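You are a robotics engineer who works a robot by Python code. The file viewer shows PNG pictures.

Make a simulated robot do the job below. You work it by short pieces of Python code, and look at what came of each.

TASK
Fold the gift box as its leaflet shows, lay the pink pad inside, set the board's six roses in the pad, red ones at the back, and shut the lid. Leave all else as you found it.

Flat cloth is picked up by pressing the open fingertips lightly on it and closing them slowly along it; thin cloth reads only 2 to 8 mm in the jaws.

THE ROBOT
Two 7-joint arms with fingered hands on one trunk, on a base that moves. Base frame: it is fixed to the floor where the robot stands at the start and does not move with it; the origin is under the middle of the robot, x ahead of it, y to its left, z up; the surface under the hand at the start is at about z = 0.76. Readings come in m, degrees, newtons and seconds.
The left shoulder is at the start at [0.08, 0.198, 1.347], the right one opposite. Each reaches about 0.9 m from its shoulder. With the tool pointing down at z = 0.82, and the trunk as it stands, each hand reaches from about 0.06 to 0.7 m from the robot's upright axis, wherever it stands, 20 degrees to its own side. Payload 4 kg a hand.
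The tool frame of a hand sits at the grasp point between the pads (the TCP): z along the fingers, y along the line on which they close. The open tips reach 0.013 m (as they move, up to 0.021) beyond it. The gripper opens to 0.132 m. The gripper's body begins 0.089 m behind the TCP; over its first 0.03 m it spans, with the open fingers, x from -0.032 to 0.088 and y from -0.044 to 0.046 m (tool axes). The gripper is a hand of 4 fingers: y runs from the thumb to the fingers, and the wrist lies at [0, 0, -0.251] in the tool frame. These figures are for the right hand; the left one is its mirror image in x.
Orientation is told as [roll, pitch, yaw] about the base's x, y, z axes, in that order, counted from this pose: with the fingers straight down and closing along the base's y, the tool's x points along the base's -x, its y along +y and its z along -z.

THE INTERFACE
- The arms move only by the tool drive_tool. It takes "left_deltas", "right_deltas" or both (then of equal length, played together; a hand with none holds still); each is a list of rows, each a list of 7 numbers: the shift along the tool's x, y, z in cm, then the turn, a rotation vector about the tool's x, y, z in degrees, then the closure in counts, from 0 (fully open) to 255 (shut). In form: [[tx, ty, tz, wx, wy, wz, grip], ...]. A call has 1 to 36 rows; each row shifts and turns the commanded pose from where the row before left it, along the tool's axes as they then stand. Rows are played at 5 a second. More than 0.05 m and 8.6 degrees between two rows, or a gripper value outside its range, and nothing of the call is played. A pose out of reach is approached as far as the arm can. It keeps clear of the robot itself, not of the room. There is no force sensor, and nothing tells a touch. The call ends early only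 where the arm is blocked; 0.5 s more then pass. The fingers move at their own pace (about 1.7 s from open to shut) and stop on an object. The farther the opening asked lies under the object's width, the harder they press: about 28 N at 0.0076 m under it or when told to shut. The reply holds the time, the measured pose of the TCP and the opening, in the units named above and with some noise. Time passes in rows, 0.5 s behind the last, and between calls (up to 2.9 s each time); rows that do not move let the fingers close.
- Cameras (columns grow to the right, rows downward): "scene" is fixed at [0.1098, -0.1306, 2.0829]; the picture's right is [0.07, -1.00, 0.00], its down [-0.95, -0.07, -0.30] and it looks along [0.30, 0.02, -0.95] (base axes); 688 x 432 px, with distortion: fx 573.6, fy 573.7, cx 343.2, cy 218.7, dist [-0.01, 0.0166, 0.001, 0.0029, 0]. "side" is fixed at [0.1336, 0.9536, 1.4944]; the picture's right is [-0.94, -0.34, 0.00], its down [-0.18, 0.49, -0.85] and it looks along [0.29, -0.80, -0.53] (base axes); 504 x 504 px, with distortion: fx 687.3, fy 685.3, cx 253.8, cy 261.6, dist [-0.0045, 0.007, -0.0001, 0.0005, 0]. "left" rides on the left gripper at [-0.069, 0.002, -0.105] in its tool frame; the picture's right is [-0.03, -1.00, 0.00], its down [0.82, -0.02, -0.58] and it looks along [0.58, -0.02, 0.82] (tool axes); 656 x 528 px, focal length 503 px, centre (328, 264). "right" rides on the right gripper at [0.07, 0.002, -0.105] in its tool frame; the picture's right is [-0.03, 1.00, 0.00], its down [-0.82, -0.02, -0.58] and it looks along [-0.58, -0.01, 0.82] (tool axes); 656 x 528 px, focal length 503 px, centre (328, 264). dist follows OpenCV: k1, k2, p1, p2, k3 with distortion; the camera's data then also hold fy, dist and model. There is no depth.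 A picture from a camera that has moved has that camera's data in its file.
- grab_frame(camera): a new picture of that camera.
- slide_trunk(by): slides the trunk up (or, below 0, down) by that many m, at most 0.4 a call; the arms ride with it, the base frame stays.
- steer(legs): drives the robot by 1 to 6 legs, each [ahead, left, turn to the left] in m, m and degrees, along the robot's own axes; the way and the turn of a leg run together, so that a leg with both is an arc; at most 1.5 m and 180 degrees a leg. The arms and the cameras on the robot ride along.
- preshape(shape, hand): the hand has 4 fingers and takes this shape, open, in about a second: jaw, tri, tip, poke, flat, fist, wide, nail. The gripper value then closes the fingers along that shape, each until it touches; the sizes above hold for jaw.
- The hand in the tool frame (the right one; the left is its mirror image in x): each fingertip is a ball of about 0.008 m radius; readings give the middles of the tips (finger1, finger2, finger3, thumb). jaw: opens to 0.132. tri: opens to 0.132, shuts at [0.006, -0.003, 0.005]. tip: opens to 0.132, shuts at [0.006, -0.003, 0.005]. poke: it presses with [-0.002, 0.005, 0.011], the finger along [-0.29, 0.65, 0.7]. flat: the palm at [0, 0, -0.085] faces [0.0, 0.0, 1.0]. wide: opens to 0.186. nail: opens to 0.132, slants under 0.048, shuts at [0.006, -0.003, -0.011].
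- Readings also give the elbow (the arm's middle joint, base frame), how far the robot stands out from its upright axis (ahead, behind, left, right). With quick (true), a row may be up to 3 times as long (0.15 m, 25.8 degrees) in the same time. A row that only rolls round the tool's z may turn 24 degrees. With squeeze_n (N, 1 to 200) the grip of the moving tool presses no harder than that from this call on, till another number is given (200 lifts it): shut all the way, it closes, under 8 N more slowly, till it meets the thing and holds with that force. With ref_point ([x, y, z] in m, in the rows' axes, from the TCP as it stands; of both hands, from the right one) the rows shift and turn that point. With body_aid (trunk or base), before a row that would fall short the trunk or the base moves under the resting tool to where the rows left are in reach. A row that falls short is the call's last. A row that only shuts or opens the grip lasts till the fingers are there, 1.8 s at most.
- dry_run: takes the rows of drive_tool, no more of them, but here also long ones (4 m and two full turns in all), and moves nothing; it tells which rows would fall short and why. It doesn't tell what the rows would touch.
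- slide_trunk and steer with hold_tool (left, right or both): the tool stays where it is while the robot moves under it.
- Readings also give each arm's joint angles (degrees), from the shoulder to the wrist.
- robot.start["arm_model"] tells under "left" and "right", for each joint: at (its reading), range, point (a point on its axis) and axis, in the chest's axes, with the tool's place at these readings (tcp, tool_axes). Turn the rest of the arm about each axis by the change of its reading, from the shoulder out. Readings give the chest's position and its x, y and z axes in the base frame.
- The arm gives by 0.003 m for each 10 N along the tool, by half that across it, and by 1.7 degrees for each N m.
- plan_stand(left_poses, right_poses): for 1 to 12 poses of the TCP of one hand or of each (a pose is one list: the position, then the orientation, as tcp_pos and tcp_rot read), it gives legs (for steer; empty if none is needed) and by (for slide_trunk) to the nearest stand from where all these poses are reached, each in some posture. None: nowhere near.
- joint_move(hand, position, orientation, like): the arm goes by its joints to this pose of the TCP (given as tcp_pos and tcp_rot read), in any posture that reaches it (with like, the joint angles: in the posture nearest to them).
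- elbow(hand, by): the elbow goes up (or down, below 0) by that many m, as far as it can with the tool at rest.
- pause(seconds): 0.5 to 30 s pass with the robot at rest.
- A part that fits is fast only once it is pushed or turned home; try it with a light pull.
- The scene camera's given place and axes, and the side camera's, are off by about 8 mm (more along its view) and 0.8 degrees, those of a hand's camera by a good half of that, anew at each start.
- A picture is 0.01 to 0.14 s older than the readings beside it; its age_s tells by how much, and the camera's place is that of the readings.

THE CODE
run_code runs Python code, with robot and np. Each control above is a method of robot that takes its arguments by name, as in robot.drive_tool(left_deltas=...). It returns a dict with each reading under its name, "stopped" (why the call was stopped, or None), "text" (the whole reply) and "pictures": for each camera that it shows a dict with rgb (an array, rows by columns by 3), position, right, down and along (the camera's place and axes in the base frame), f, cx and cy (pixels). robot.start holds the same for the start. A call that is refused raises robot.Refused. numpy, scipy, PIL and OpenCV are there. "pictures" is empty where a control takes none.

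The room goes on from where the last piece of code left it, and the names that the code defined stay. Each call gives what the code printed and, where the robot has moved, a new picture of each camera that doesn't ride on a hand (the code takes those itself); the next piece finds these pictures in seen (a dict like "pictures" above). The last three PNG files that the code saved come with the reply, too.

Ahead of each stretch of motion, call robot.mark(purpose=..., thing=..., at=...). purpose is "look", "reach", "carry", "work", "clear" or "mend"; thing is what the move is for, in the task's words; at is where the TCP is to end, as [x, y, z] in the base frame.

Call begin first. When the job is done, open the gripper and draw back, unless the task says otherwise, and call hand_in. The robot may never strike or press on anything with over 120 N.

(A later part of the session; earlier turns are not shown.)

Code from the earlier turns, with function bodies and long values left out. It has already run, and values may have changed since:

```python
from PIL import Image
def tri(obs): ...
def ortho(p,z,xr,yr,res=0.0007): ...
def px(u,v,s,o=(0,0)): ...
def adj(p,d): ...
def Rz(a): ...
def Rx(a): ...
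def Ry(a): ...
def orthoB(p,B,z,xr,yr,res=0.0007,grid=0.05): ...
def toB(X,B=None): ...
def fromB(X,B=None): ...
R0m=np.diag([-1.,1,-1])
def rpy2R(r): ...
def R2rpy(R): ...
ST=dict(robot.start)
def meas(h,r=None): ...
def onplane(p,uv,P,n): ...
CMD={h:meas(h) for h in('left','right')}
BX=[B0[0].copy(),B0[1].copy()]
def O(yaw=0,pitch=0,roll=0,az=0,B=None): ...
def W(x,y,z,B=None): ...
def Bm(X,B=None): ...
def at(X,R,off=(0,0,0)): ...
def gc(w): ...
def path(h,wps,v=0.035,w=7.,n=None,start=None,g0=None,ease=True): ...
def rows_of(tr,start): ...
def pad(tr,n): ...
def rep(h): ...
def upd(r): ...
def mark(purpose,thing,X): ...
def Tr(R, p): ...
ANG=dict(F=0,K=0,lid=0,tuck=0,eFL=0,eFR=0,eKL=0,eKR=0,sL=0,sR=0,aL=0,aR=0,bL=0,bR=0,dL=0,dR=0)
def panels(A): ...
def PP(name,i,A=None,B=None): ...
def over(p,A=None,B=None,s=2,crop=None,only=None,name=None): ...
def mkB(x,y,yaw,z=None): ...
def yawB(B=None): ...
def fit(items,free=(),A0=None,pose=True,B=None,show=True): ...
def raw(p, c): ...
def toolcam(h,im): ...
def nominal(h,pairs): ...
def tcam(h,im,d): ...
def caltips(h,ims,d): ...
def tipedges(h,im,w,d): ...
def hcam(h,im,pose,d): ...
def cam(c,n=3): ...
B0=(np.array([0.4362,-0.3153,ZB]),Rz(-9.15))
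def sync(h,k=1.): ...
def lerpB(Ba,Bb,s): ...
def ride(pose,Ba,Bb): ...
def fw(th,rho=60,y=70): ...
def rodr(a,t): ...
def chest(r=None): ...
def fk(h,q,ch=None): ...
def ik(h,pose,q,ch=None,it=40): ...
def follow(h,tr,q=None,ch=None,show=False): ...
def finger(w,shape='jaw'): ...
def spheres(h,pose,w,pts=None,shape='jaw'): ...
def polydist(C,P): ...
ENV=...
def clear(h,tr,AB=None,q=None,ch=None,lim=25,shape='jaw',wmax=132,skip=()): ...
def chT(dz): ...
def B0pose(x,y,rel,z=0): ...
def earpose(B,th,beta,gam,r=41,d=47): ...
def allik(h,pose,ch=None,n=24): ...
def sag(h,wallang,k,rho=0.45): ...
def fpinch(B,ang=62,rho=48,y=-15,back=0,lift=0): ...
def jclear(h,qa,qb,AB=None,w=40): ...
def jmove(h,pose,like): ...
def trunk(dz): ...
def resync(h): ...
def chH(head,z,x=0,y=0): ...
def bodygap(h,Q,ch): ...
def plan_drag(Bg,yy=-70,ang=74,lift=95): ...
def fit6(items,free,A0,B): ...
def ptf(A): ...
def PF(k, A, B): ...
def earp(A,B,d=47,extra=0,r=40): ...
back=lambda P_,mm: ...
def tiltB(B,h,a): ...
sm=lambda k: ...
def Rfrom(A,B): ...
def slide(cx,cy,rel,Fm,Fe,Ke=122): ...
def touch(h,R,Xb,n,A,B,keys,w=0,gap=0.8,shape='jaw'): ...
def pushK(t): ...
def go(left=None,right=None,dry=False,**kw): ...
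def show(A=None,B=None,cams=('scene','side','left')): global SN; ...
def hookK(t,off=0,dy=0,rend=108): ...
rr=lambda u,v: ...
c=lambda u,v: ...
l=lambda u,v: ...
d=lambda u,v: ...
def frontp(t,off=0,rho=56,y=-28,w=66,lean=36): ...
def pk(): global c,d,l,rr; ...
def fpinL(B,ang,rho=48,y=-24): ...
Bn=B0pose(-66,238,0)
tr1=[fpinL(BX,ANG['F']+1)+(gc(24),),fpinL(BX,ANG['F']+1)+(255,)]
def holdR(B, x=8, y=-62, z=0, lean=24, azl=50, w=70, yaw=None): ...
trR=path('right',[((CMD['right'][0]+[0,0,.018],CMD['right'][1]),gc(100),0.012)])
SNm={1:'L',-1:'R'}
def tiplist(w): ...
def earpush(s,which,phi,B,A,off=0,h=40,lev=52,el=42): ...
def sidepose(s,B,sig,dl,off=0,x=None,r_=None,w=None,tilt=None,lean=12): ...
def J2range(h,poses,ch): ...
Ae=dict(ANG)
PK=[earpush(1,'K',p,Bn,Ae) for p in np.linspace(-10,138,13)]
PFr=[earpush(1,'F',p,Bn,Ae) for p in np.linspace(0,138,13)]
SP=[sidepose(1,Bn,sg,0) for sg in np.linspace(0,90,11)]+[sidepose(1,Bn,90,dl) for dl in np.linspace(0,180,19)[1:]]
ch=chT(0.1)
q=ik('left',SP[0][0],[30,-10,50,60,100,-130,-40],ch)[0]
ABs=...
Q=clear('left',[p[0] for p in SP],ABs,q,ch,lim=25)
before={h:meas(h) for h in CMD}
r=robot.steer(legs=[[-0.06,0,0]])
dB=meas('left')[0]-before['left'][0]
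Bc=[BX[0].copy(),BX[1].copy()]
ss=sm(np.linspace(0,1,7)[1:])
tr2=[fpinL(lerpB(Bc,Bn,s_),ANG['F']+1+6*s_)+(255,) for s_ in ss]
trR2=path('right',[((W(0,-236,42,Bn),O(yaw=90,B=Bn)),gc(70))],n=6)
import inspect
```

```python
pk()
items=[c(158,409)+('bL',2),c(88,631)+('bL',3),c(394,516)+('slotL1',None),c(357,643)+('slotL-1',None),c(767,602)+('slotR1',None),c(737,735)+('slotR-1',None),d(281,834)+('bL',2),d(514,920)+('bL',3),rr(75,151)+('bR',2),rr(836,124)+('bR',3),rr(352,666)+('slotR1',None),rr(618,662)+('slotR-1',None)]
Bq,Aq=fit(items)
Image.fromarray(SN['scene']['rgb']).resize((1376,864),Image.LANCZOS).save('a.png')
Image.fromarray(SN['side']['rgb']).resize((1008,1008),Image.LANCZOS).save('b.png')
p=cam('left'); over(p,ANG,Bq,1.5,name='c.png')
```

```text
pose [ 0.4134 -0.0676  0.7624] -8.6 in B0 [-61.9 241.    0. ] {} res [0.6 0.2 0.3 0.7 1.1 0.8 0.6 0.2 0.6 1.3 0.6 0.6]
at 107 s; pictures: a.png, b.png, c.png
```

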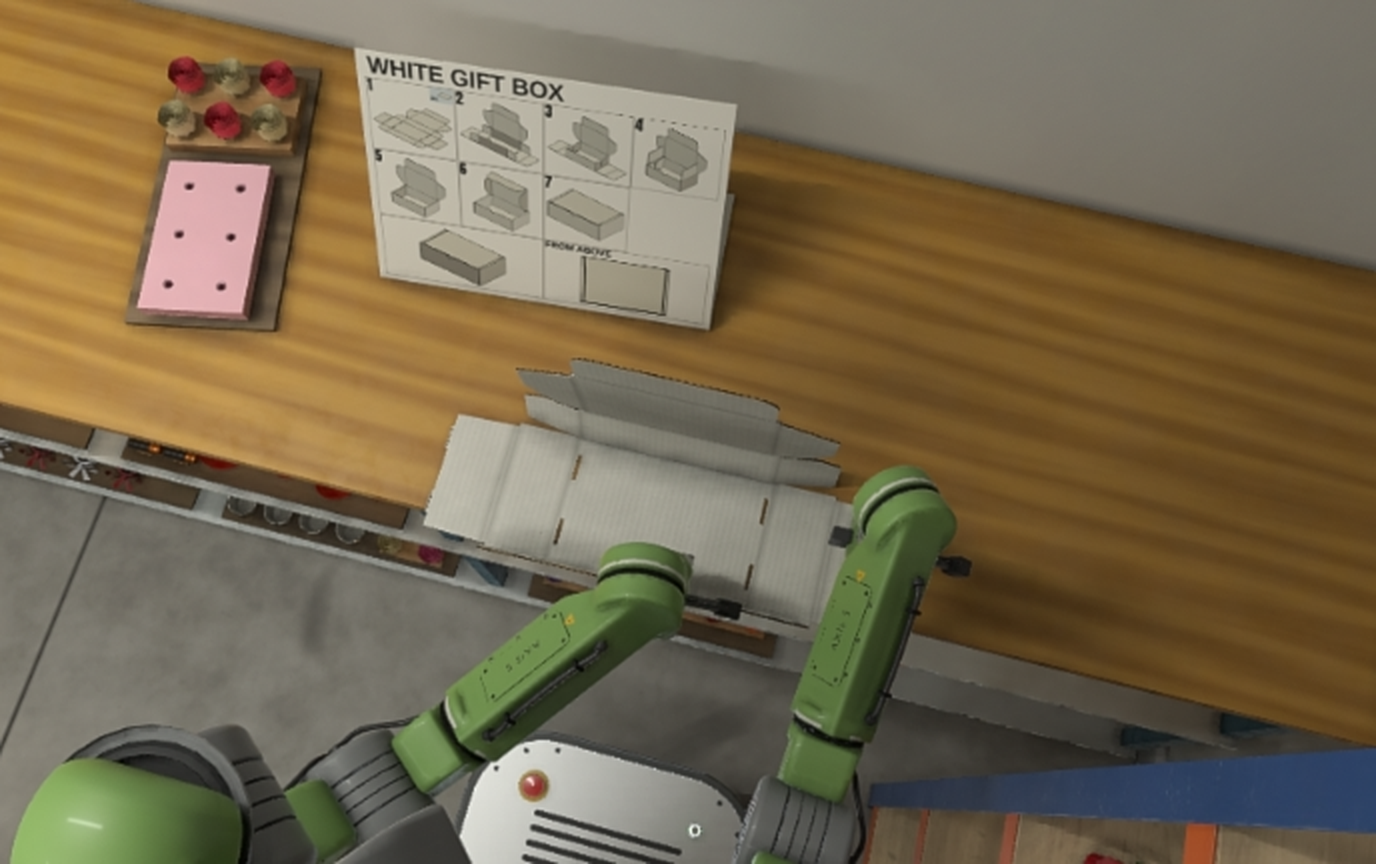

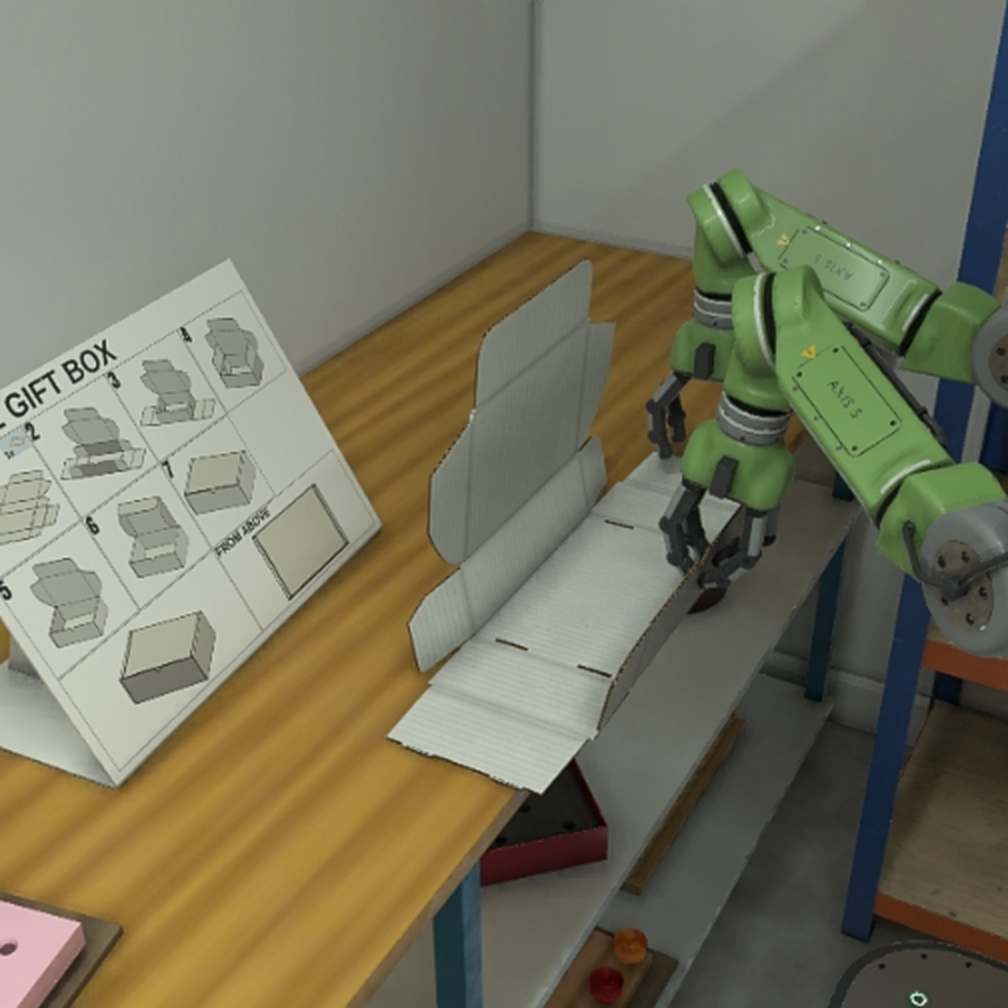

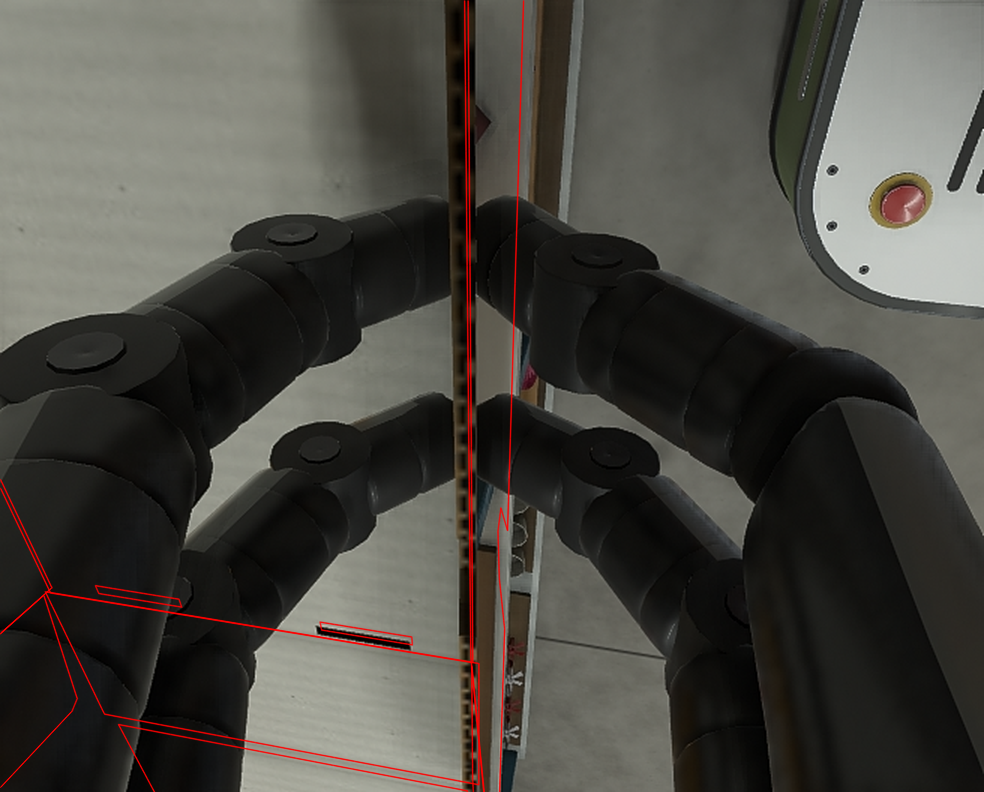

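```python
BX=Bq
print({k:v for k,v in ST.items() if k.startswith('left_') or k.startswith('right_')}); rep('left'); rep('right')
```

```text
{'left_tcp_pos': [0.3239, -0.0774, 0.8093], 'left_tcp_rot': [10.2, -0.5, -99.4], 'left_opening': 0.0001, 'left_shape': 'jaw', 'left_fingertips': [[-0.0182, 0.0082, 0.0051], [0.0184, 0.0076, 0.0039], [0.0185, -0.0051, 0.0038], [-0.0197, -0.0048, 0.0051]], 'left_joint angles': [-39.4, -27.4, 59.3, 74.5, 35.7, -121.5, 80.0], 'left_elbow': [0.0782, 0.1589, 1.0025], 'right_tcp_pos': [0.3716, -0.3034, 0.8008], 'right_tcp_rot': [-0.2, 0.3, 81.2], 'right_opening': 0.0649, 'right_shape': 'jaw', 'right_fingertips': [[0.0179, 0.0389, 0.0045], [-0.0185, 0.0379, 0.0043], [-0.0175, -0.0381, 0.0051], [0.0192, -0.0418, 0.0056]], 'right_joint angles': [5.7, -12.0, 48.1, 71.0, 128.7, 135.9, -57.1], 'right_elbow': [0.0775, -0.2218, 0.9986]}
left tcp(box) [-87.  -23.   46.9] err [1.3 3.  0.4] [-0.5 -0.7 -0.2] open 0.0001 q [-39.4, -27.4, 59.3, 74.5, 35.7, -121.5, 80.0]
right tcp(box) [  -6.2 -239.4   38.4] err [ 0.3 -0.5 -3.6] [-0.3 -0.2  0.4] open 0.0649 q [5.7, -12.0, 48.1, 71.0, 128.7, 135.9, -57.1]
at 107 s; pictures: none, as the robot has not moved
```

```python
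Bp=mkB(*(BX[0]-BX[1][:,0]*0.012)[:2],yawB(BX)); A0=dict(ANG); A0['F']=80
def eartr(s,which,B,A,phis,offs,**kw):
    o=[earpush(s,which,p_,B,A,off=f_,**kw) for p_,f_ in zip(phis,offs)]
    return [a[0] for a in o],[(a[1],B) for a in o]
for which in 'KF':
    p0=A0['e'+which+'R']
    phis=[p0,p0,15,30,45,60,75,90,105,120,138]; offs=[8]+[0]*10
    tr,AB=eartr(-1,which,Bp,A0,phis,offs)
    print(which,[Bm(t[0],Bp).tolist() for t in tr[::3]],J2range('right',tr[::3],chest()))
    for q in allik('right',tr[4][:2]):
        print(np.round(q)); clear('right',tr,AB,q,lim=14)
```

```text
K [[118.6, -181.8, 23.2], [74.2, -184.1, 31.8], [44.7, -157.0, 37.5], [26.7, -116.6, 37.9]] [(18, 35, 18), (20, 20, 16), (18, 12, 4), (14, 6, -8)]
[  20.   20.   12.   59.   96. -135.   36.]
right maxerr 0.1 at 0 margins [ 87.  74.  25.  38.  65.  28. 128.] end [  12.    9.   15.   72.   95. -130.   43.] maxstep 8.0
   {'eKR/fing': (-6, 1), 'eKR/tip': (-2, 1), 'table/tip': (0, 0), 'sR/tip': (5, 2), 'dR/body': (5, 10), 'bR/tip': (7, 2), 'dR/fing': (9, 10), 'floor/tip': (12, 10), 'K/fing': (12, 10), 'lid/fing': (12, 10)}
F [[-108.3, -186.3, 25.5], [-73.5, -184.1, 31.6], [-43.9, -157.0, 36.9], [-25.9, -116.6, 37.2]] [(32, -11, -33), (29, -6, -27), (23, -4, -24), (16, -3, -23)]
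[ 27. -10.  30.  76. 162. 153. 101.]
right maxerr 28.7 at 10 margins [75. 44. 10. 39.  0.  8. 55.] end [ 14.  14. -16. 108. 164. 153. 117.] maxstep 20.0
   {'eFR/fing': (-5, 1), 'eFR/tip': (0, 1), 'sR/tip': (5, 2), 'bR/tip': (7, 2), 'floor/tip': (11, 10), 'F/fing': (11, 10), 'table/tip': (13, 10)}
[  27.  -20.   55.   56.  100. -143.   36.]
right maxerr 0.0 at 0 margins [ 75.  37.  37.  54.  61.  16. 135.] end [  15.  -19.   51.   60.   93. -128.   37.] maxstep 4.0
   {'eFR/fing': (-5, 1), 'eFR/tip': (0, 1), 'sR/tip': (5, 2), 'bR/tip': (7, 2), 'floor/tip': (11, 10), 'F/fing': (11, 10), 'table/tip': (13, 10)}
at 107 s; pictures: none, as the robot has not moved
```

```python
import linecache
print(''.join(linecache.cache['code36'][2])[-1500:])
def earpush(s,which,phi,B,A,off=0,h=42,lev=52,el=42,az=None):
    k=('eF' if which=='F' else 'eK')+SNm[s]; A=dict(A); A[k]=phi; F_=PF(k,A,B); sx=-1 if which=='F' else 1
    az=np.interp(phi,[0,60,138],[10,0,-10]) if az is None else az
    R=O(yaw=-90,roll=-s*(90-el),az=-s*sx*az,B=B); n=-F_[1][:,2]; T=tiplist(0); Tw=T@R.T
    up=Tw[:,2]>np.mean(Tw[:,2]); i=[j for j in range(4) if up[j]]; j=min(i,key=lambda j:Tw[j]@n)
    return at(W(sx*(76+h),s*(118.5+lev),-1.6-8.8-off,F_),R,T[j])+(255,),A
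for which in 'KF':
    p0=A0['e'+which+'R']
    phis=[p0,p0,15,30,45,60,75,90,105,120,138]; offs=[10]+[0]*10
    tr,AB=eartr(-1,which,Bp,A0,phis,offs,h=45)
    print(which,[Bm(t[0],Bp).tolist() for t in tr[::3]],J2range('right',tr[::3],chest()), Bm(tr[0][0]-tr[0][1][:,2]*.25,Bp))
    Q=clear('right',tr,AB,[20,10,30,60,96,-135,36],lim=14); print(np.round(Q[0]))
    if which=='K': qK=Q[0]; trK=tr
    else: qF=Q[0]; trF=tr
for nm,P_ in (('K',trK[0]),('F',trF[0])):
    Pa=(P_[0]+Bp[1]@[0,-0.04,0.06],P_[1]); q,e,_=ik('right',Pa,qK if nm=='K' else qF); print(nm,np.round(q),e)
    jclear('right',ST['right_joint angles'],q,(A0,BX))
```

```text
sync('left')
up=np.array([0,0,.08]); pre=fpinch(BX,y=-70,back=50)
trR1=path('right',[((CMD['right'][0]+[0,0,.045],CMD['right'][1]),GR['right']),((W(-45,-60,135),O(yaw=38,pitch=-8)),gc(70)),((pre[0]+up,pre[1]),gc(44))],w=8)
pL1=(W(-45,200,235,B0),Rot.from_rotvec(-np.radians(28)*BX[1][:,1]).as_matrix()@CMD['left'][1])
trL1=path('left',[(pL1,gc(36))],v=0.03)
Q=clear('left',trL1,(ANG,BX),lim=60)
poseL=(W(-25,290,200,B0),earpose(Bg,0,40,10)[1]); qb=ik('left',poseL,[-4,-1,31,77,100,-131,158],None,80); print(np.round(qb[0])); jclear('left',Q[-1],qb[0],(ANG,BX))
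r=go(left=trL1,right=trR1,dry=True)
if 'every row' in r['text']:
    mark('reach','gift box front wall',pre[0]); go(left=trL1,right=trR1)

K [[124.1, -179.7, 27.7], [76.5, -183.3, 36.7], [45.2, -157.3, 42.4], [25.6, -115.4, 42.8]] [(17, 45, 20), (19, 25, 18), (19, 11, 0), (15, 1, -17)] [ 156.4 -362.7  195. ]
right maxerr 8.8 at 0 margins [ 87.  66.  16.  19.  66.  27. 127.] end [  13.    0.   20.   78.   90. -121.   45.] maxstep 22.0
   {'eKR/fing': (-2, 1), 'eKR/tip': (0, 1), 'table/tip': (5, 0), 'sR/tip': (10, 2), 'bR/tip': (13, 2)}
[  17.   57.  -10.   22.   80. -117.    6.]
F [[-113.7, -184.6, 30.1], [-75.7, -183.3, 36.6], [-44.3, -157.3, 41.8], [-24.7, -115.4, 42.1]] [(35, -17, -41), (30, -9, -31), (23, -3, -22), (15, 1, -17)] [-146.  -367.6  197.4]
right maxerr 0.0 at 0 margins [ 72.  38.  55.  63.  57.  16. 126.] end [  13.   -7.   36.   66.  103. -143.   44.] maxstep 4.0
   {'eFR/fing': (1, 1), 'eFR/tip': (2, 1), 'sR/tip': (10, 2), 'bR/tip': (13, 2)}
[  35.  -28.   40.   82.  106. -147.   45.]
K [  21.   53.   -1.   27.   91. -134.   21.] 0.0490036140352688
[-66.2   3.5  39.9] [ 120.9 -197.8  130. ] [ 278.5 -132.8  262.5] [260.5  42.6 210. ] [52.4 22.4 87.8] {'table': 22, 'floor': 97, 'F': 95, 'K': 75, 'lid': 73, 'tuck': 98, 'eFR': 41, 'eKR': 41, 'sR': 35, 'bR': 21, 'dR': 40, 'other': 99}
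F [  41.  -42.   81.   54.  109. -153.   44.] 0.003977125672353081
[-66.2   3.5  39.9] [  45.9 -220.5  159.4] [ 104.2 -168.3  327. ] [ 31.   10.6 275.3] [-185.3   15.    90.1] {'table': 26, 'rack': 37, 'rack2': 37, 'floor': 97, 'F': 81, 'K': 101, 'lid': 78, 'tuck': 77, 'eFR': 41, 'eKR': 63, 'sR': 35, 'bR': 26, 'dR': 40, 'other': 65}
at 107 s; pictures: none, as the robot has not moved
```

```python
def earpush(s,which,phi,B,A,off=0,h=45,lev=52,el=42,az=None):
    k=('eF' if which=='F' else 'eK')+SNm[s]; A=dict(A); A[k]=phi; F_=PF(k,A,B); sx=-1 if which=='F' else 1
    az=np.interp(phi,[0,45,138],[0,0,-10]) if az is None else az
    R=O(yaw=-90,roll=-s*(90-el),az=-s*sx*az,B=B); n=-F_[1][:,2]; T=tiplist(0); Tw=T@R.T
    up=Tw[:,2]>np.mean(Tw[:,2]); i=[j for j in range(4) if up[j]]; j=min(i,key=lambda j:Tw[j]@n)
    return at(W(sx*(76+h),s*(118.5+lev),-1.6-8.8-off,F_),R,T[j])+(255,),A
def hands(trL,trR,qL=None,qR=None):
    n=max(len(trL),len(trR)); out=[]
    PL=follow('left',trL,qL)[2]; PR=follow('right',trR,qR)[2]
    for i in range(n):
        a=min(i,len(trL)-1); b=min(i,len(trR)-1)
        C,r1,N1=spheres('left',trL[a][:2],132*(1-trL[a][2]/255),PL[a]); C2,r2,N2=spheres('right',trR[b][:2],132*(1-trR[b][2]/255),PR[b])
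        D=np.linalg.norm(C[:,None]-C2[None],axis=2)-r1[:,None]-r2[None]; j=np.unravel_index(D.argmin(),D.shape); out.append((round(D.min()*1000),i,str(N1[j[0]]),str(N2[j[1]])))
    return min(out)
def hold(s,B,x=12,y=45,z=0,lean=22,azl=60,w=70,camup=True):
    # s=-1: right hand, leaning to the front right; s=1: left hand, leaning to the front left
    yaw=(180 if camup else 0) if s==-1 else (0 if camup else 180)
    R=B[1]@Rz(-s*azl)@Ry(-lean)@Rz(yaw)@R0m
    lo=18 if R[2,0]<0 else -18
    return at(W(x,s*y,9.2+z,B),R,(lo,0,5))+(gc(w),)
pinL=ride(meas('left'),BX,Bp)+(255,)
A1=dict(A0); A1.update(eKR=70,eFR=72,eKL=70,eFL=72,F=74)
sd=[sidepose(1,Bp,sg,dl) for sg,dl in [(0,0),(10,0),(22,0),(45,0),(70,0),(90,0),(92,25),(92,50),(92,75),(90,90),(90,120),(90,150),(90,165),(90,180)]]
trS=[a[0] for a in sd]
qS=allik('left',trS[3][:2]); print([np.round(q) for q in qS]); qS=[q for q in qS if q[5]<0][0]
for camup in(True,False):
  for azl,lean,y in[(60,22,45),(50,20,55),(70,25,40),(45,16,60)]:
    Hh=hold(-1,Bp,y=y,lean=lean,azl=azl,camup=camup); q=[q for q in allik('right',Hh[:2]) if q[5]<0][0]
    print(camup,azl,lean,y,hands([pinL],[Hh],None,q),hands(trS,[Hh],qS,q),J2range('right',[Hh],chest())); clear('right',[Hh],(A1,Bp),q,lim=22,skip=('floor','table'))
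```

```text
[array([  44.,  -11.,   41.,   57.,  133., -158.,  -41.])]
True 60 22 45 (6, 0, 'fing', 'fing') (41, 11, 'fing', 'fing') [(-13, -4, -27)]
right maxerr 0.0 at 0 margins [ 94.  41.  31.  56. 118.  66. 100.] end [-13. -25.  64.  58.  46. -98.  72.] maxstep 0
   {'K/tip': (6, 0), 'lid/fing': (9, 0), 'K/fing': (10, 0)}
True 50 20 55 (7, 0, 'fing', 'fing') (44, 11, 'fing', 'fing') [(-14, -5, -28)]
right maxerr 0.0 at 0 margins [ 93.  34.  15.  41. 125.  74.  94.] end [-14. -32.  80.  43.  39. -90.  78.] maxstep 0
   {'K/tip': (5, 0), 'K/fing': (12, 0), 'lid/fing': (12, 0), 'eKR/fing': (14, 0), 'lid/cam': (22, 0)}
True 70 25 40 (8, 0, 'fing', 'fing') (45, 10, 'fing', 'cam') [(-11, -3, -25)]
right maxerr 0.0 at 0 margins [ 96.  56.  59.  66. 106.  53. 103.] end [ -11.  -10.   33.   81.   58. -111.   69.] maxstep 0
   {'K/tip': (8, 0), 'lid/fing': (8, 0), 'K/fing': (9, 0)}
True 45 16 60 (9, 0, 'wrist', 'fore') (43, 11, 'fing', 'fing') [(-15, -3, -26)]
right maxerr 0.0 at 0 margins [ 92.  53.  55.  69. 120.  53.  76.] end [ -15.  -13.   40.   78.   44. -111.   96.] maxstep 0
   {'K/tip': (4, 0), 'eKR/fing': (10, 0), 'K/fing': (11, 0), 'lid/fing': (11, 0), 'lid/cam': (12, 0), 'dR/fing': (21, 0)}
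False 60 22 45 (6, 0, 'fing', 'fing') (41, 11, 'fing', 'fing') [(-13, -4, -27)]
right maxerr 0.0 at 0 margins [ 94.  35.  15.  39. 121.  74.  59.] end [ -13.  -31.   80.   41.   43.  -90. -113.] maxstep 0
   {'eFR/cam': (5, 0), 'K/tip': (6, 0), 'lid/fing': (9, 0), 'K/fing': (10, 0)}
False 50 20 55 (7, 0, 'fing', 'fing') (44, 11, 'fing', 'fing') [(-14, -5, -28)]
right maxerr 0.0 at 0 margins [ 93.  54.  59.  63. 117.  55.  82.] end [ -14.  -12.   33.   84.   47. -109.  -90.] maxstep 0
   {'K/tip': (5, 0), 'eFR/cam': (5, 0), 'K/fing': (12, 0), 'lid/fing': (12, 0), 'eKR/fing': (14, 0)}
False 70 25 40 (8, 0, 'fing', 'fing') (47, 11, 'fing', 'fing') [(-11, -3, -25)]
right maxerr 0.0 at 0 margins [ 96.  66.  39.  52. 104.  48.  65.] end [ -11.    0.   13.   95.   60. -116. -107.] maxstep 0
   {'eFR/cam': (2, 0), 'K/tip': (8, 0), 'lid/fing': (8, 0), 'K/fing': (9, 0)}
False 45 16 60 (9, 0, 'wrist', 'fore') (43, 11, 'fing', 'fing') [(-15, -3, -26)]
right maxerr 0.0 at 0 margins [ 92.  52.  53.  71. 120.  54.  88.] end [ -15.  -14.   42.   76.   44. -110.  -84.] maxstep 0
   {'K/tip': (4, 0), 'eKR/fing': (10, 0), 'K/fing': (11, 0), 'lid/fing': (11, 0), 'eFR/cam': (12, 0), 'dR/fing': (21, 0)}
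at 107 s; pictures: none, as the robot has not moved
```

```python
sync('right')
pL=(CMD['left'][0]-BX[1][:,0]*0.012,CMD['left'][1])
trL=path('left',[(pL,255)],n=4)
pR=(W(10,-245,105),CMD['right'][1]); trR=path('right',[(pR,gc(30))],n=4)
Q=clear('right',trR,(A0,BX),lim=40)
trK,ABK=eartr(-1,'K',Bp,A0,[-11,-11,15,30,45,60,75,90,105,120,138],[13]+[0]*10)
Pa=(W(95,-240,85,Bp),trK[0][1]); qa,e,_=ik('right',Pa,[20,20,12,59,96,-135,36]); print(np.round(qa),e)
jclear('right',Q[-1],qa,(A0,Bp))
r=go(left=trL,right=trR,dry=True)
if 'every row' in r['text']:
    mark('carry','gift box blank',pL[0]); go(left=trL,right=trR)
    mark('reach','gift box right back ear',Pa[0])
    try: r=jmove('right',Pa,qa)
    except robot.Refused as e: print(e)
    show(A0,Bp,['scene','side','right'])
```

```text
right maxerr 0.0 at 2 margins [100.  55.  34.  61.  37.  15. 104.] end [  7. -11.  61.  63. 119. 149. -68.] maxstep 5.0
   {'bR/tip': (37, 0), 'table/tip': (39, 0)}
[  25.   32.   12.   48.  102. -143.   40.] 0.0012393000558422866
[-49.4  -3.9 105. ] [  99.6 -229.   200.5] [ 237.3 -166.6  345.3] [214.8  21.8 275.6] [23.6  1.8 85. ] {'table': 62, 'K': 88, 'lid': 79, 'tuck': 103, 'eFR': 91, 'eKR': 46, 'sR': 79, 'bR': 60, 'dR': 28, 'other': 102}
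dry 4 every row is in reach
left fingertips at the last pose, as now bent (base frame): [[0.319, -0.096, 0.804], [0.324, -0.06, 0.805], [0.312, -0.058, 0.803], [0.307, -0.095, 0.802]]
right fingertips at the last pose, as now bent (base frame): [[0.346, -0.322, 0.863], [0.353, -0.286, 0.863], [0.428, -0.298, 0.863], [0.426, -0.336, 0.863]]
left tcp(box) [-99.1 -23.7  46.7] err [1.2 2.3 0.2] [-0.5 -0.7 -0.2] open 0.0001 q [-40.8, -29.8, 59.8, 75.3, 34.6, -120.0, 80.5]
right tcp(box) [  10.8 -245.   105.5] err [0.8 0.  0.5] [-0.2 -0.2  0.4] open 0.0312 q [6.3, -11.2, 59.9, 64.2, 119.7, 147.8, -66.8]
right tcp(box) [  83.  -240.2   84.1] err [-0.  -0.2 -0.9] [-0.1  0.1  0. ] open 0.0297 q [25.1, 26.3, 27.7, 34.4, 96.7, -137.5, 33.0]
at 115 s; pictures: scene, side, a.png, b.png, c.png
```

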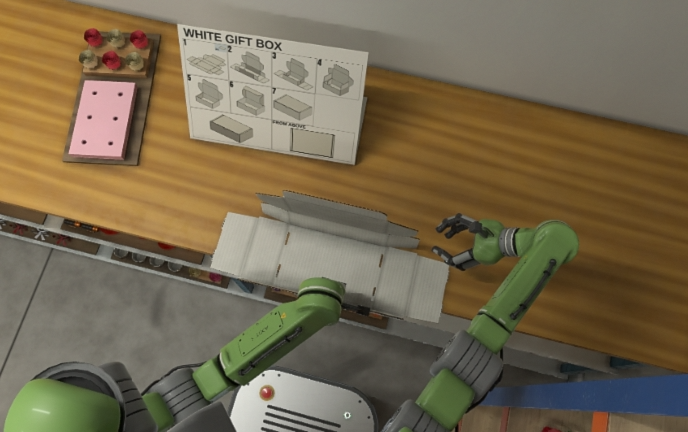

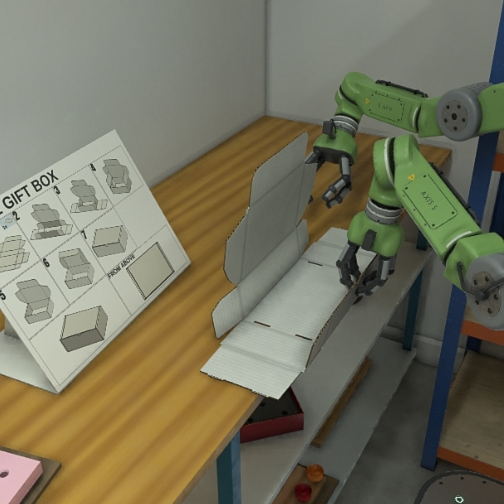

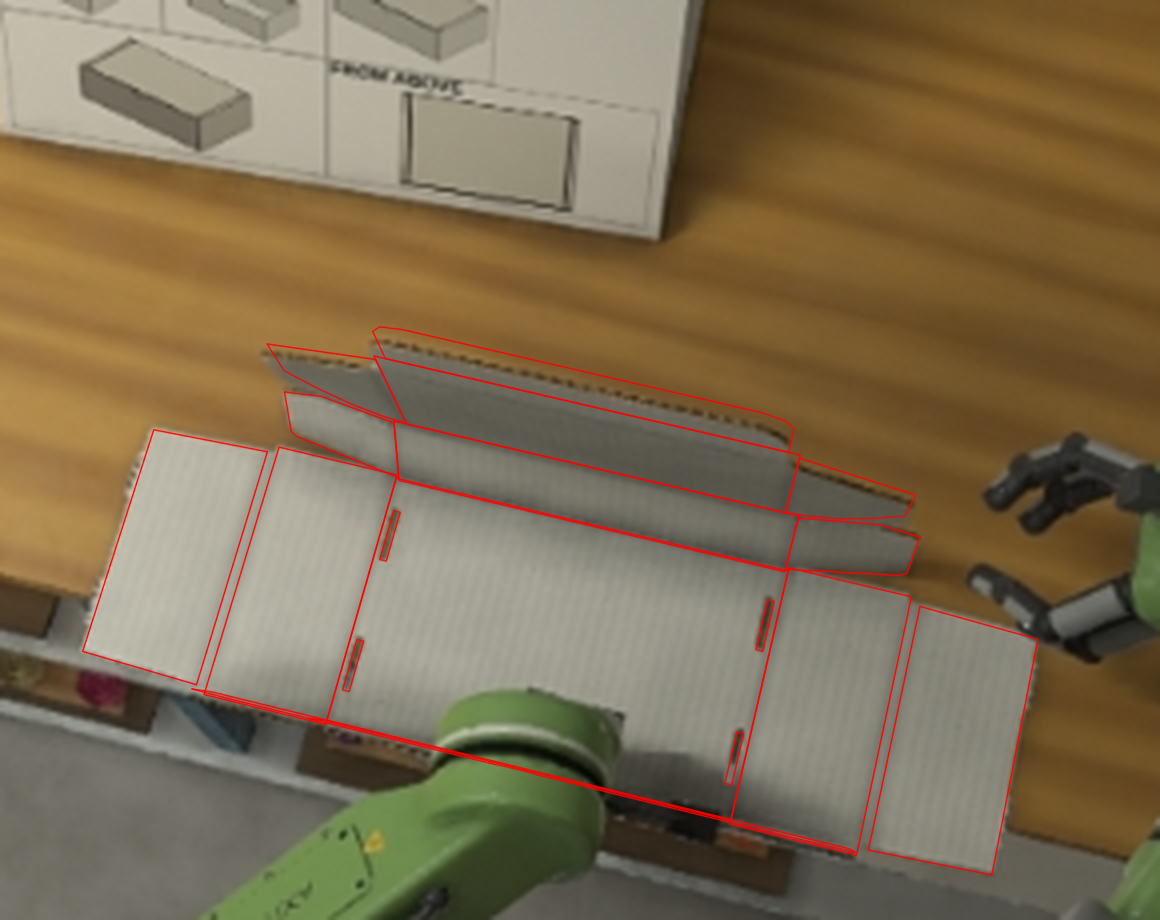

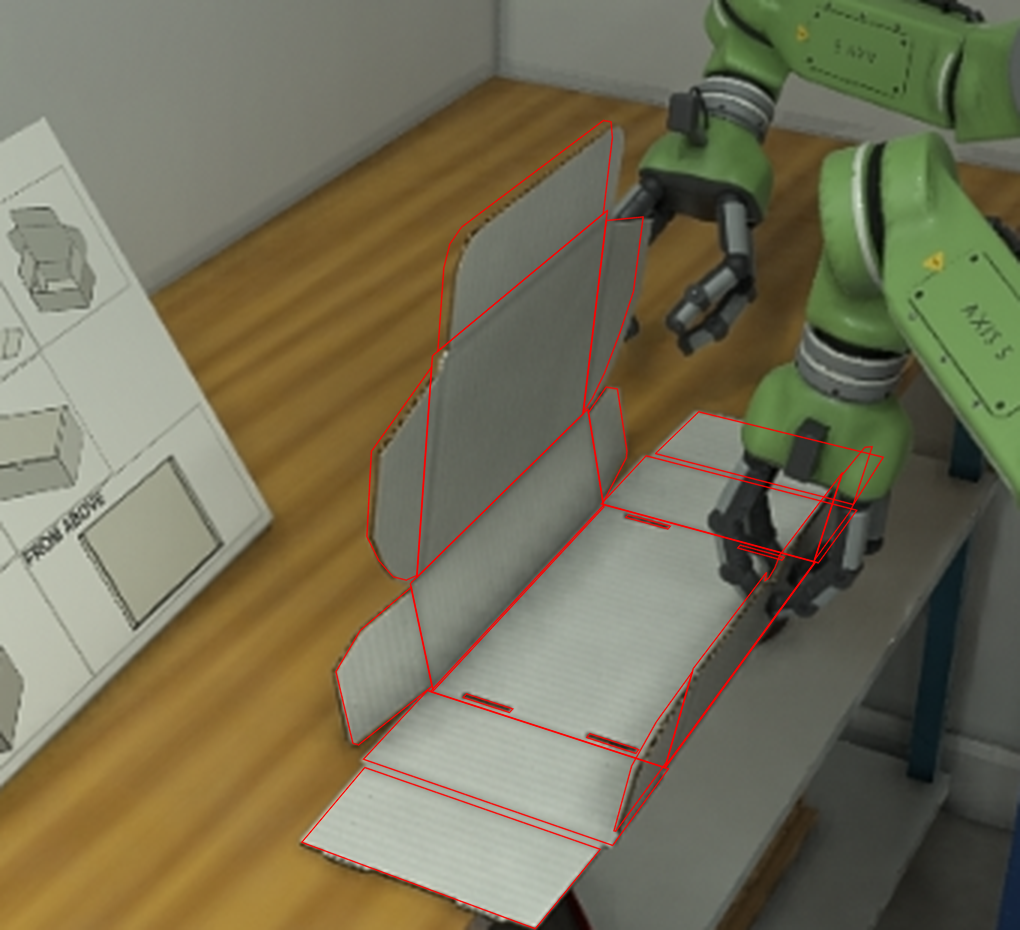

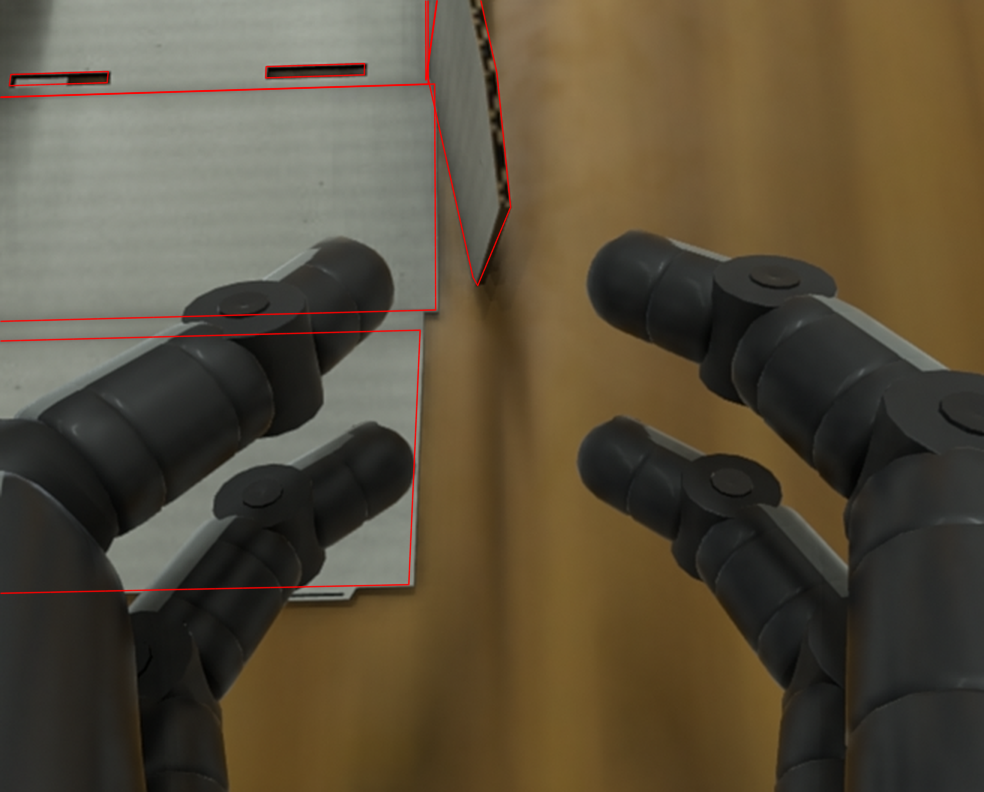

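```python
BX=Bp; A0['lid']=18; ANG=dict(A0); sync('right')
def wp(L,v=None): return [((t[0],t[1]),t[2])+((v,) if v else ()) for t in L]
trK,ABK=eartr(-1,'K',BX,A0,[-11,-5,15,30,45,60,75,90,105,120,132,138],[12,1]+[0]*10)
Rk=trK[0][1]
wps=[((W(117,-213,48),Rk),gc(8))]+wp(trK[:1])+wp(trK[1:],0.018)
tr1=path('right',wps,v=0.025)
bk,_=eartr(-1,'K',BX,A0,[115,85],[1,5]); trF,ABF=eartr(-1,'F',BX,A0,[0,5,15,30,45,60,75,90,105,120,132,138],[12,1]+[0]*10)
wps2=wp(bk,0.025)+[((W(5,-192,55),Rk),255),((W(-50,-228,58),Rk),255),((W(-104,-222,48),Rk),255)]
tr2=path('right',wps2,v=0.035,start=tr1[-1][:2],g0=255)
print(len(tr1),len(tr2))
Q=clear('right',tr1,(A0,BX),lim=14,skip=('eKR',)); A2=dict(A0,eKR=72)
Q2=clear('right',tr2,(A2,BX),Q[-1],lim=40,skip=('floor','sR','bR','table'))
print(hands([meas('left')+(255,)],tr1+tr2+trF), J2range('right',[tr2[-1],trF[0]],chest()))
r=go(right=tr1+tr2,dry=True)
```

```text
14 9
right maxerr 0.1 at 13 margins [ 83.  60.  34.  29.  70.  30. 132.] end [  13.   -6.   34.   66.   88. -117.   40.] maxstep 7.0
   {'table/tip': (6, 3), 'sR/tip': (10, 5), 'bR/tip': (13, 6), 'dR/fing': (14, 13)}
right maxerr 0.0 at 4 margins [ 70.  36.  22.  41.  57.  12. 130.] end [  37.  -30.   73.   43.  102. -150.   31.] maxstep 13.0
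   {'eKR/tip': (-8, 2), 'eKR/fing': (-7, 1), 'eFR/tip': (12, 8), 'dR/fing': (20, 1), 'dR/body': (21, 0), 'dR/cam': (21, 2), 'K/fing': (29, 0), 'lid/fing': (29, 0), 'K/tip': (31, 2), 'eFR/fing': (31, 8), 'dR/tip': (38, 2)}
(42, 34, 'tip', 'tip') [(36, -7, -29), (32, -12, -35)]
dry 23 every row is in reach
right fingertips at the last pose, as now bent (base frame): [[0.291, -0.258, 0.821], [0.287, -0.282, 0.794], [0.242, -0.275, 0.794], [0.245, -0.25, 0.822]]
at 115 s; pictures: scene, side
```

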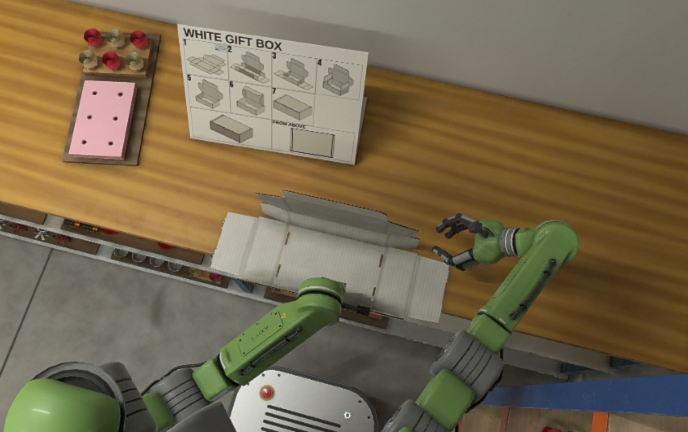

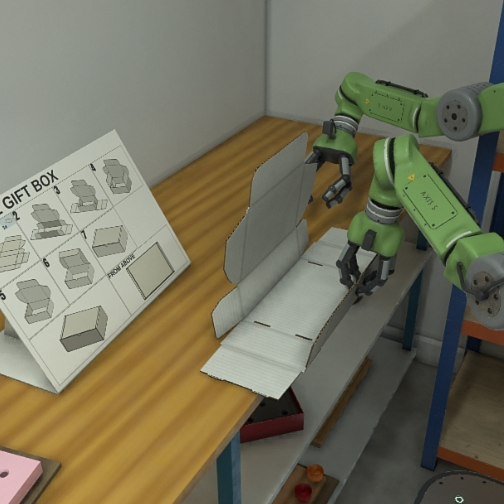

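```python
mark('work','gift box right back ear',tr1[-1][0]); r=go(right=tr1,squeeze_n=25)
show(ABK[-1][0],BX,['scene','side','right'])
```

```text
right tcp(box) [  32.8 -100.1   42.1] err [0.1 0.4 0.8] [ 0.1  0.3 -0.1] open 0.0001 q [12.6, -8.1, 38.4, 63.6, 87.4, -116.9, 40.1]
at 119 s; pictures: scene, side, a.png, b.png, c.png
```

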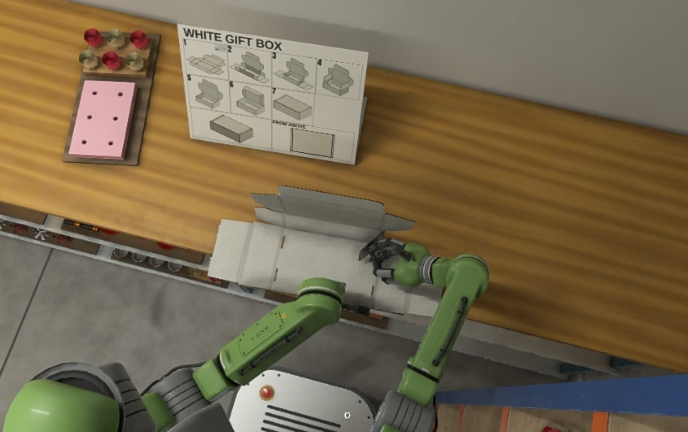

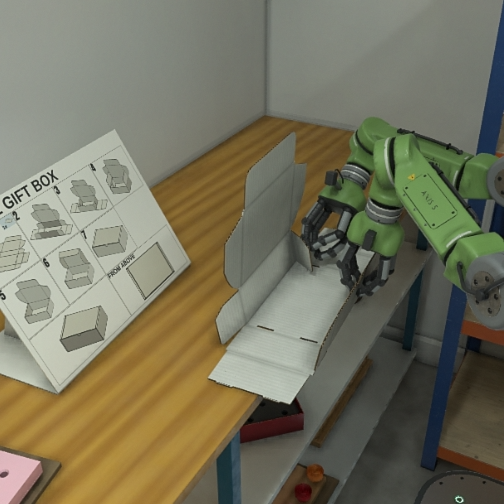

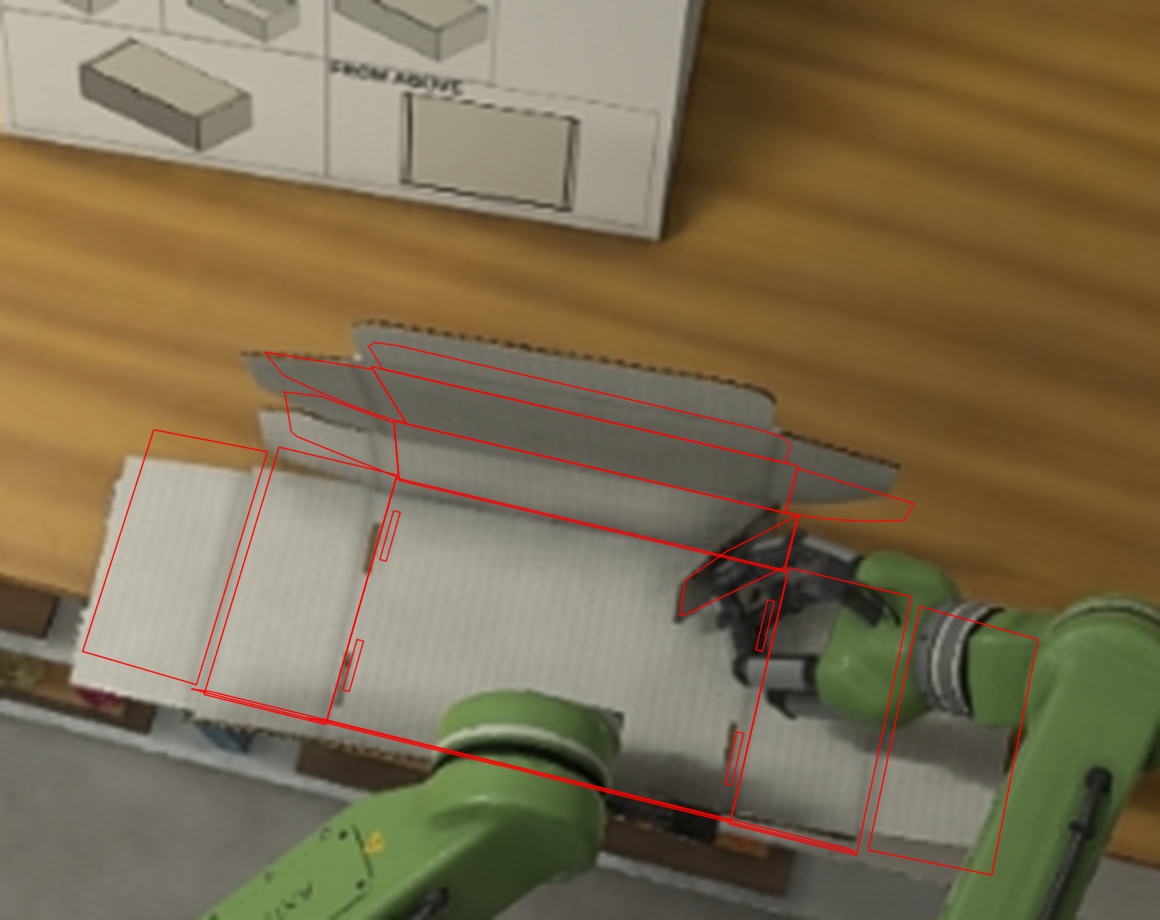

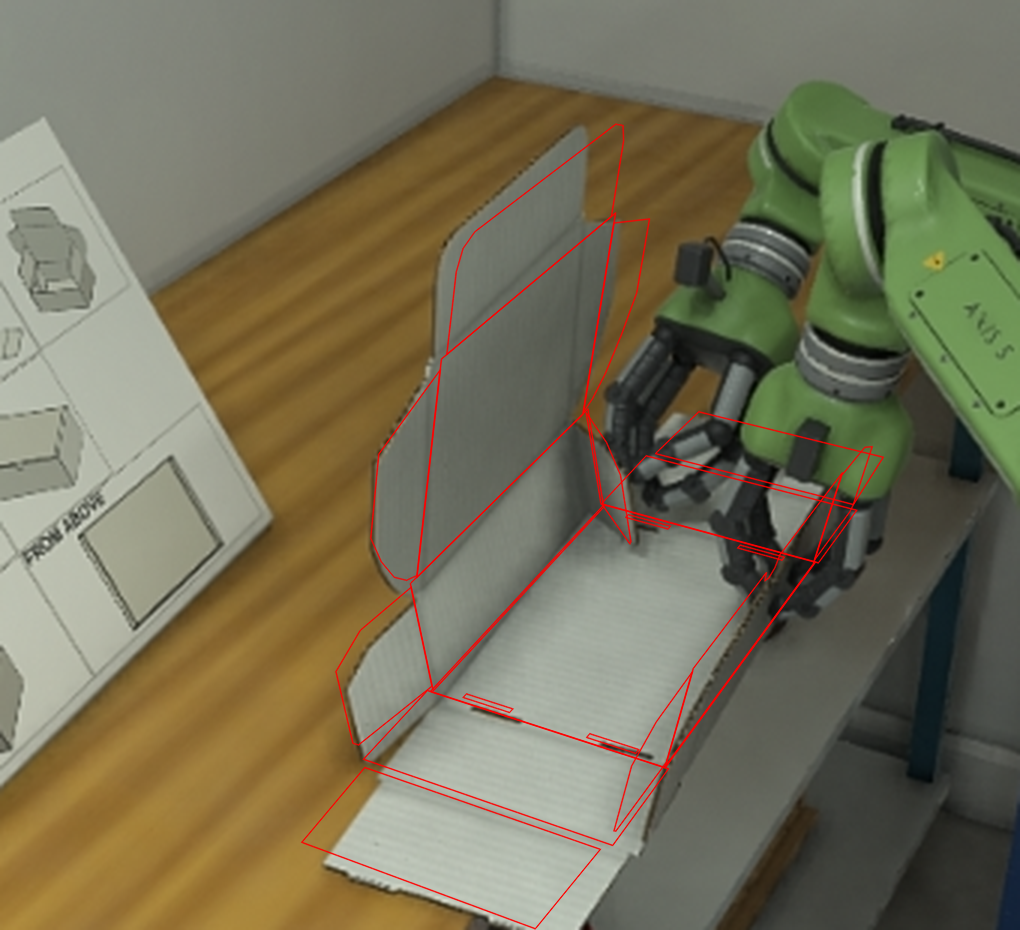

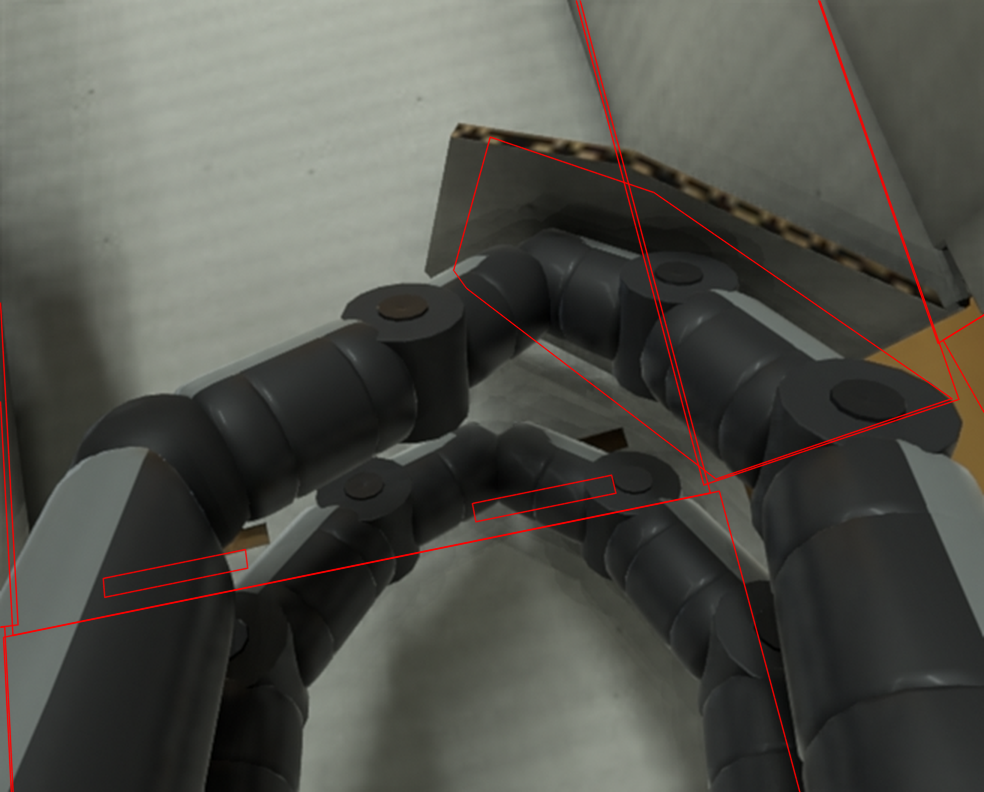

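```python
pk()
items=[c(126,457)+('bL',2),c(72,683)+('bL',3),c(372,548)+('slotL1',None),c(343,678)+('slotL-1',None),c(729,747)+('slotR-1',None),d(324,863)+('bL',2),d(496,714)+('slotL1',None),d(626,750)+('slotL-1',None),rr(459,124)+('eKR',3),rr(634,150)+('eKR',4),rr(945,246)+('K',3),c(897,465)+('dR',5),c(243,352)+('dL',5)]
Bq,Aq=fit(items,('eKR','K','lid'),ABK[-1][0]); print(Bm(Bq[0]),yawB(Bq)-yawB(BX))
over(SN['right'],Aq,Bq,1.5,name='a.png');
```

```text
pose [ 0.4024 -0.0581  0.7624] -4.1 in B0 [-74.3 248.6   0. ] {'eKR': np.float64(130.1), 'K': np.float64(81.4), 'lid': np.float64(10.4)} res [ 0.8  0.9  1.   0.4  1.4  1.8  1.4  1.   0.7  3.8 25.8  1.9  2.1]
[-0.3  7.7  0. ] 4.455213548962864
at 119 s; pictures: a.png
```

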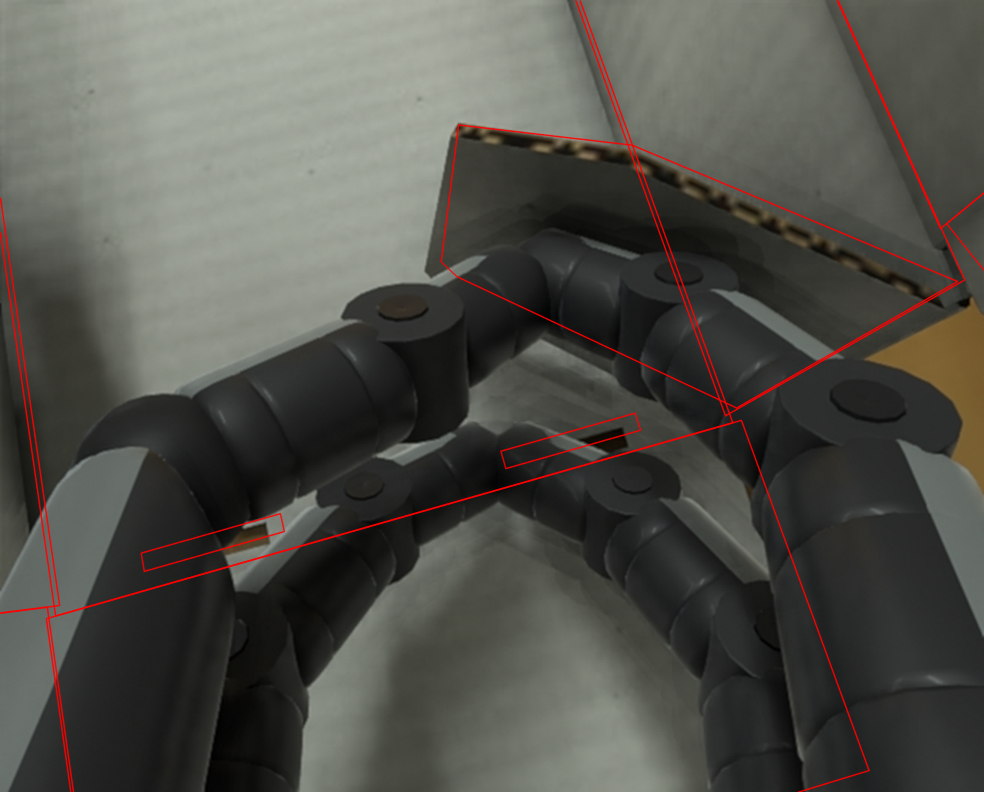

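```python
e1=earpush(-1,'K',139,Bq,Aq,az=-16)[0]; print(Bm(e1[0]),Bm(CMD['right'][0]))
wps2=[(e1[:2],255,0.006)]+wp(bk,0.025)+[((W(5,-192,55),Rk),255),((W(-50,-228,58),Rk),255),((W(-104,-222,48),Rk),255)]
t0=path('right',wps2[:1],n=2); tr2=path('right',wps2[1:],v=0.035,start=t0[-1][:2],g0=255)
Q=clear('right',t0+tr2,(dict(Aq,eKR=139),Bq),lim=12)
mark('work','gift box right back ear',e1[0]); go(right=t0)
mark('reach','gift box right front ear',tr2[-1][0]); go(right=tr2)
show(dict(A0,eKR=72),BX,['scene','side','right'])
```

```text
[ 37.  -88.2  39.8] [  32.8 -100.4   41.3]
right maxerr 0.1 at 1 margins [ 70.  36.  22.  40.  58.  13. 131.] end [  37.  -30.   73.   42.  102. -150.   31.] maxstep 11.0
   {'eKR/tip': (2, 1)}
right tcp(box) [ 37.1 -89.7  41.6] err [ 0.1 -1.5  1.8] [ 0.4 -0.1  0.1] open 0.0001 q [10.9, -8.6, 37.9, 64.5, 85.6, -113.2, 39.8]
right tcp(box) [-103.  -221.8   46.8] err [ 1.   0.2 -1.2] [ 0.  -0.3 -0. ] open 0.0001 q [36.4, -26.8, 62.6, 53.6, 109.1, -156.9, 40.2]
at 122 s; pictures: scene, side, a.png, b.png, c.png
```

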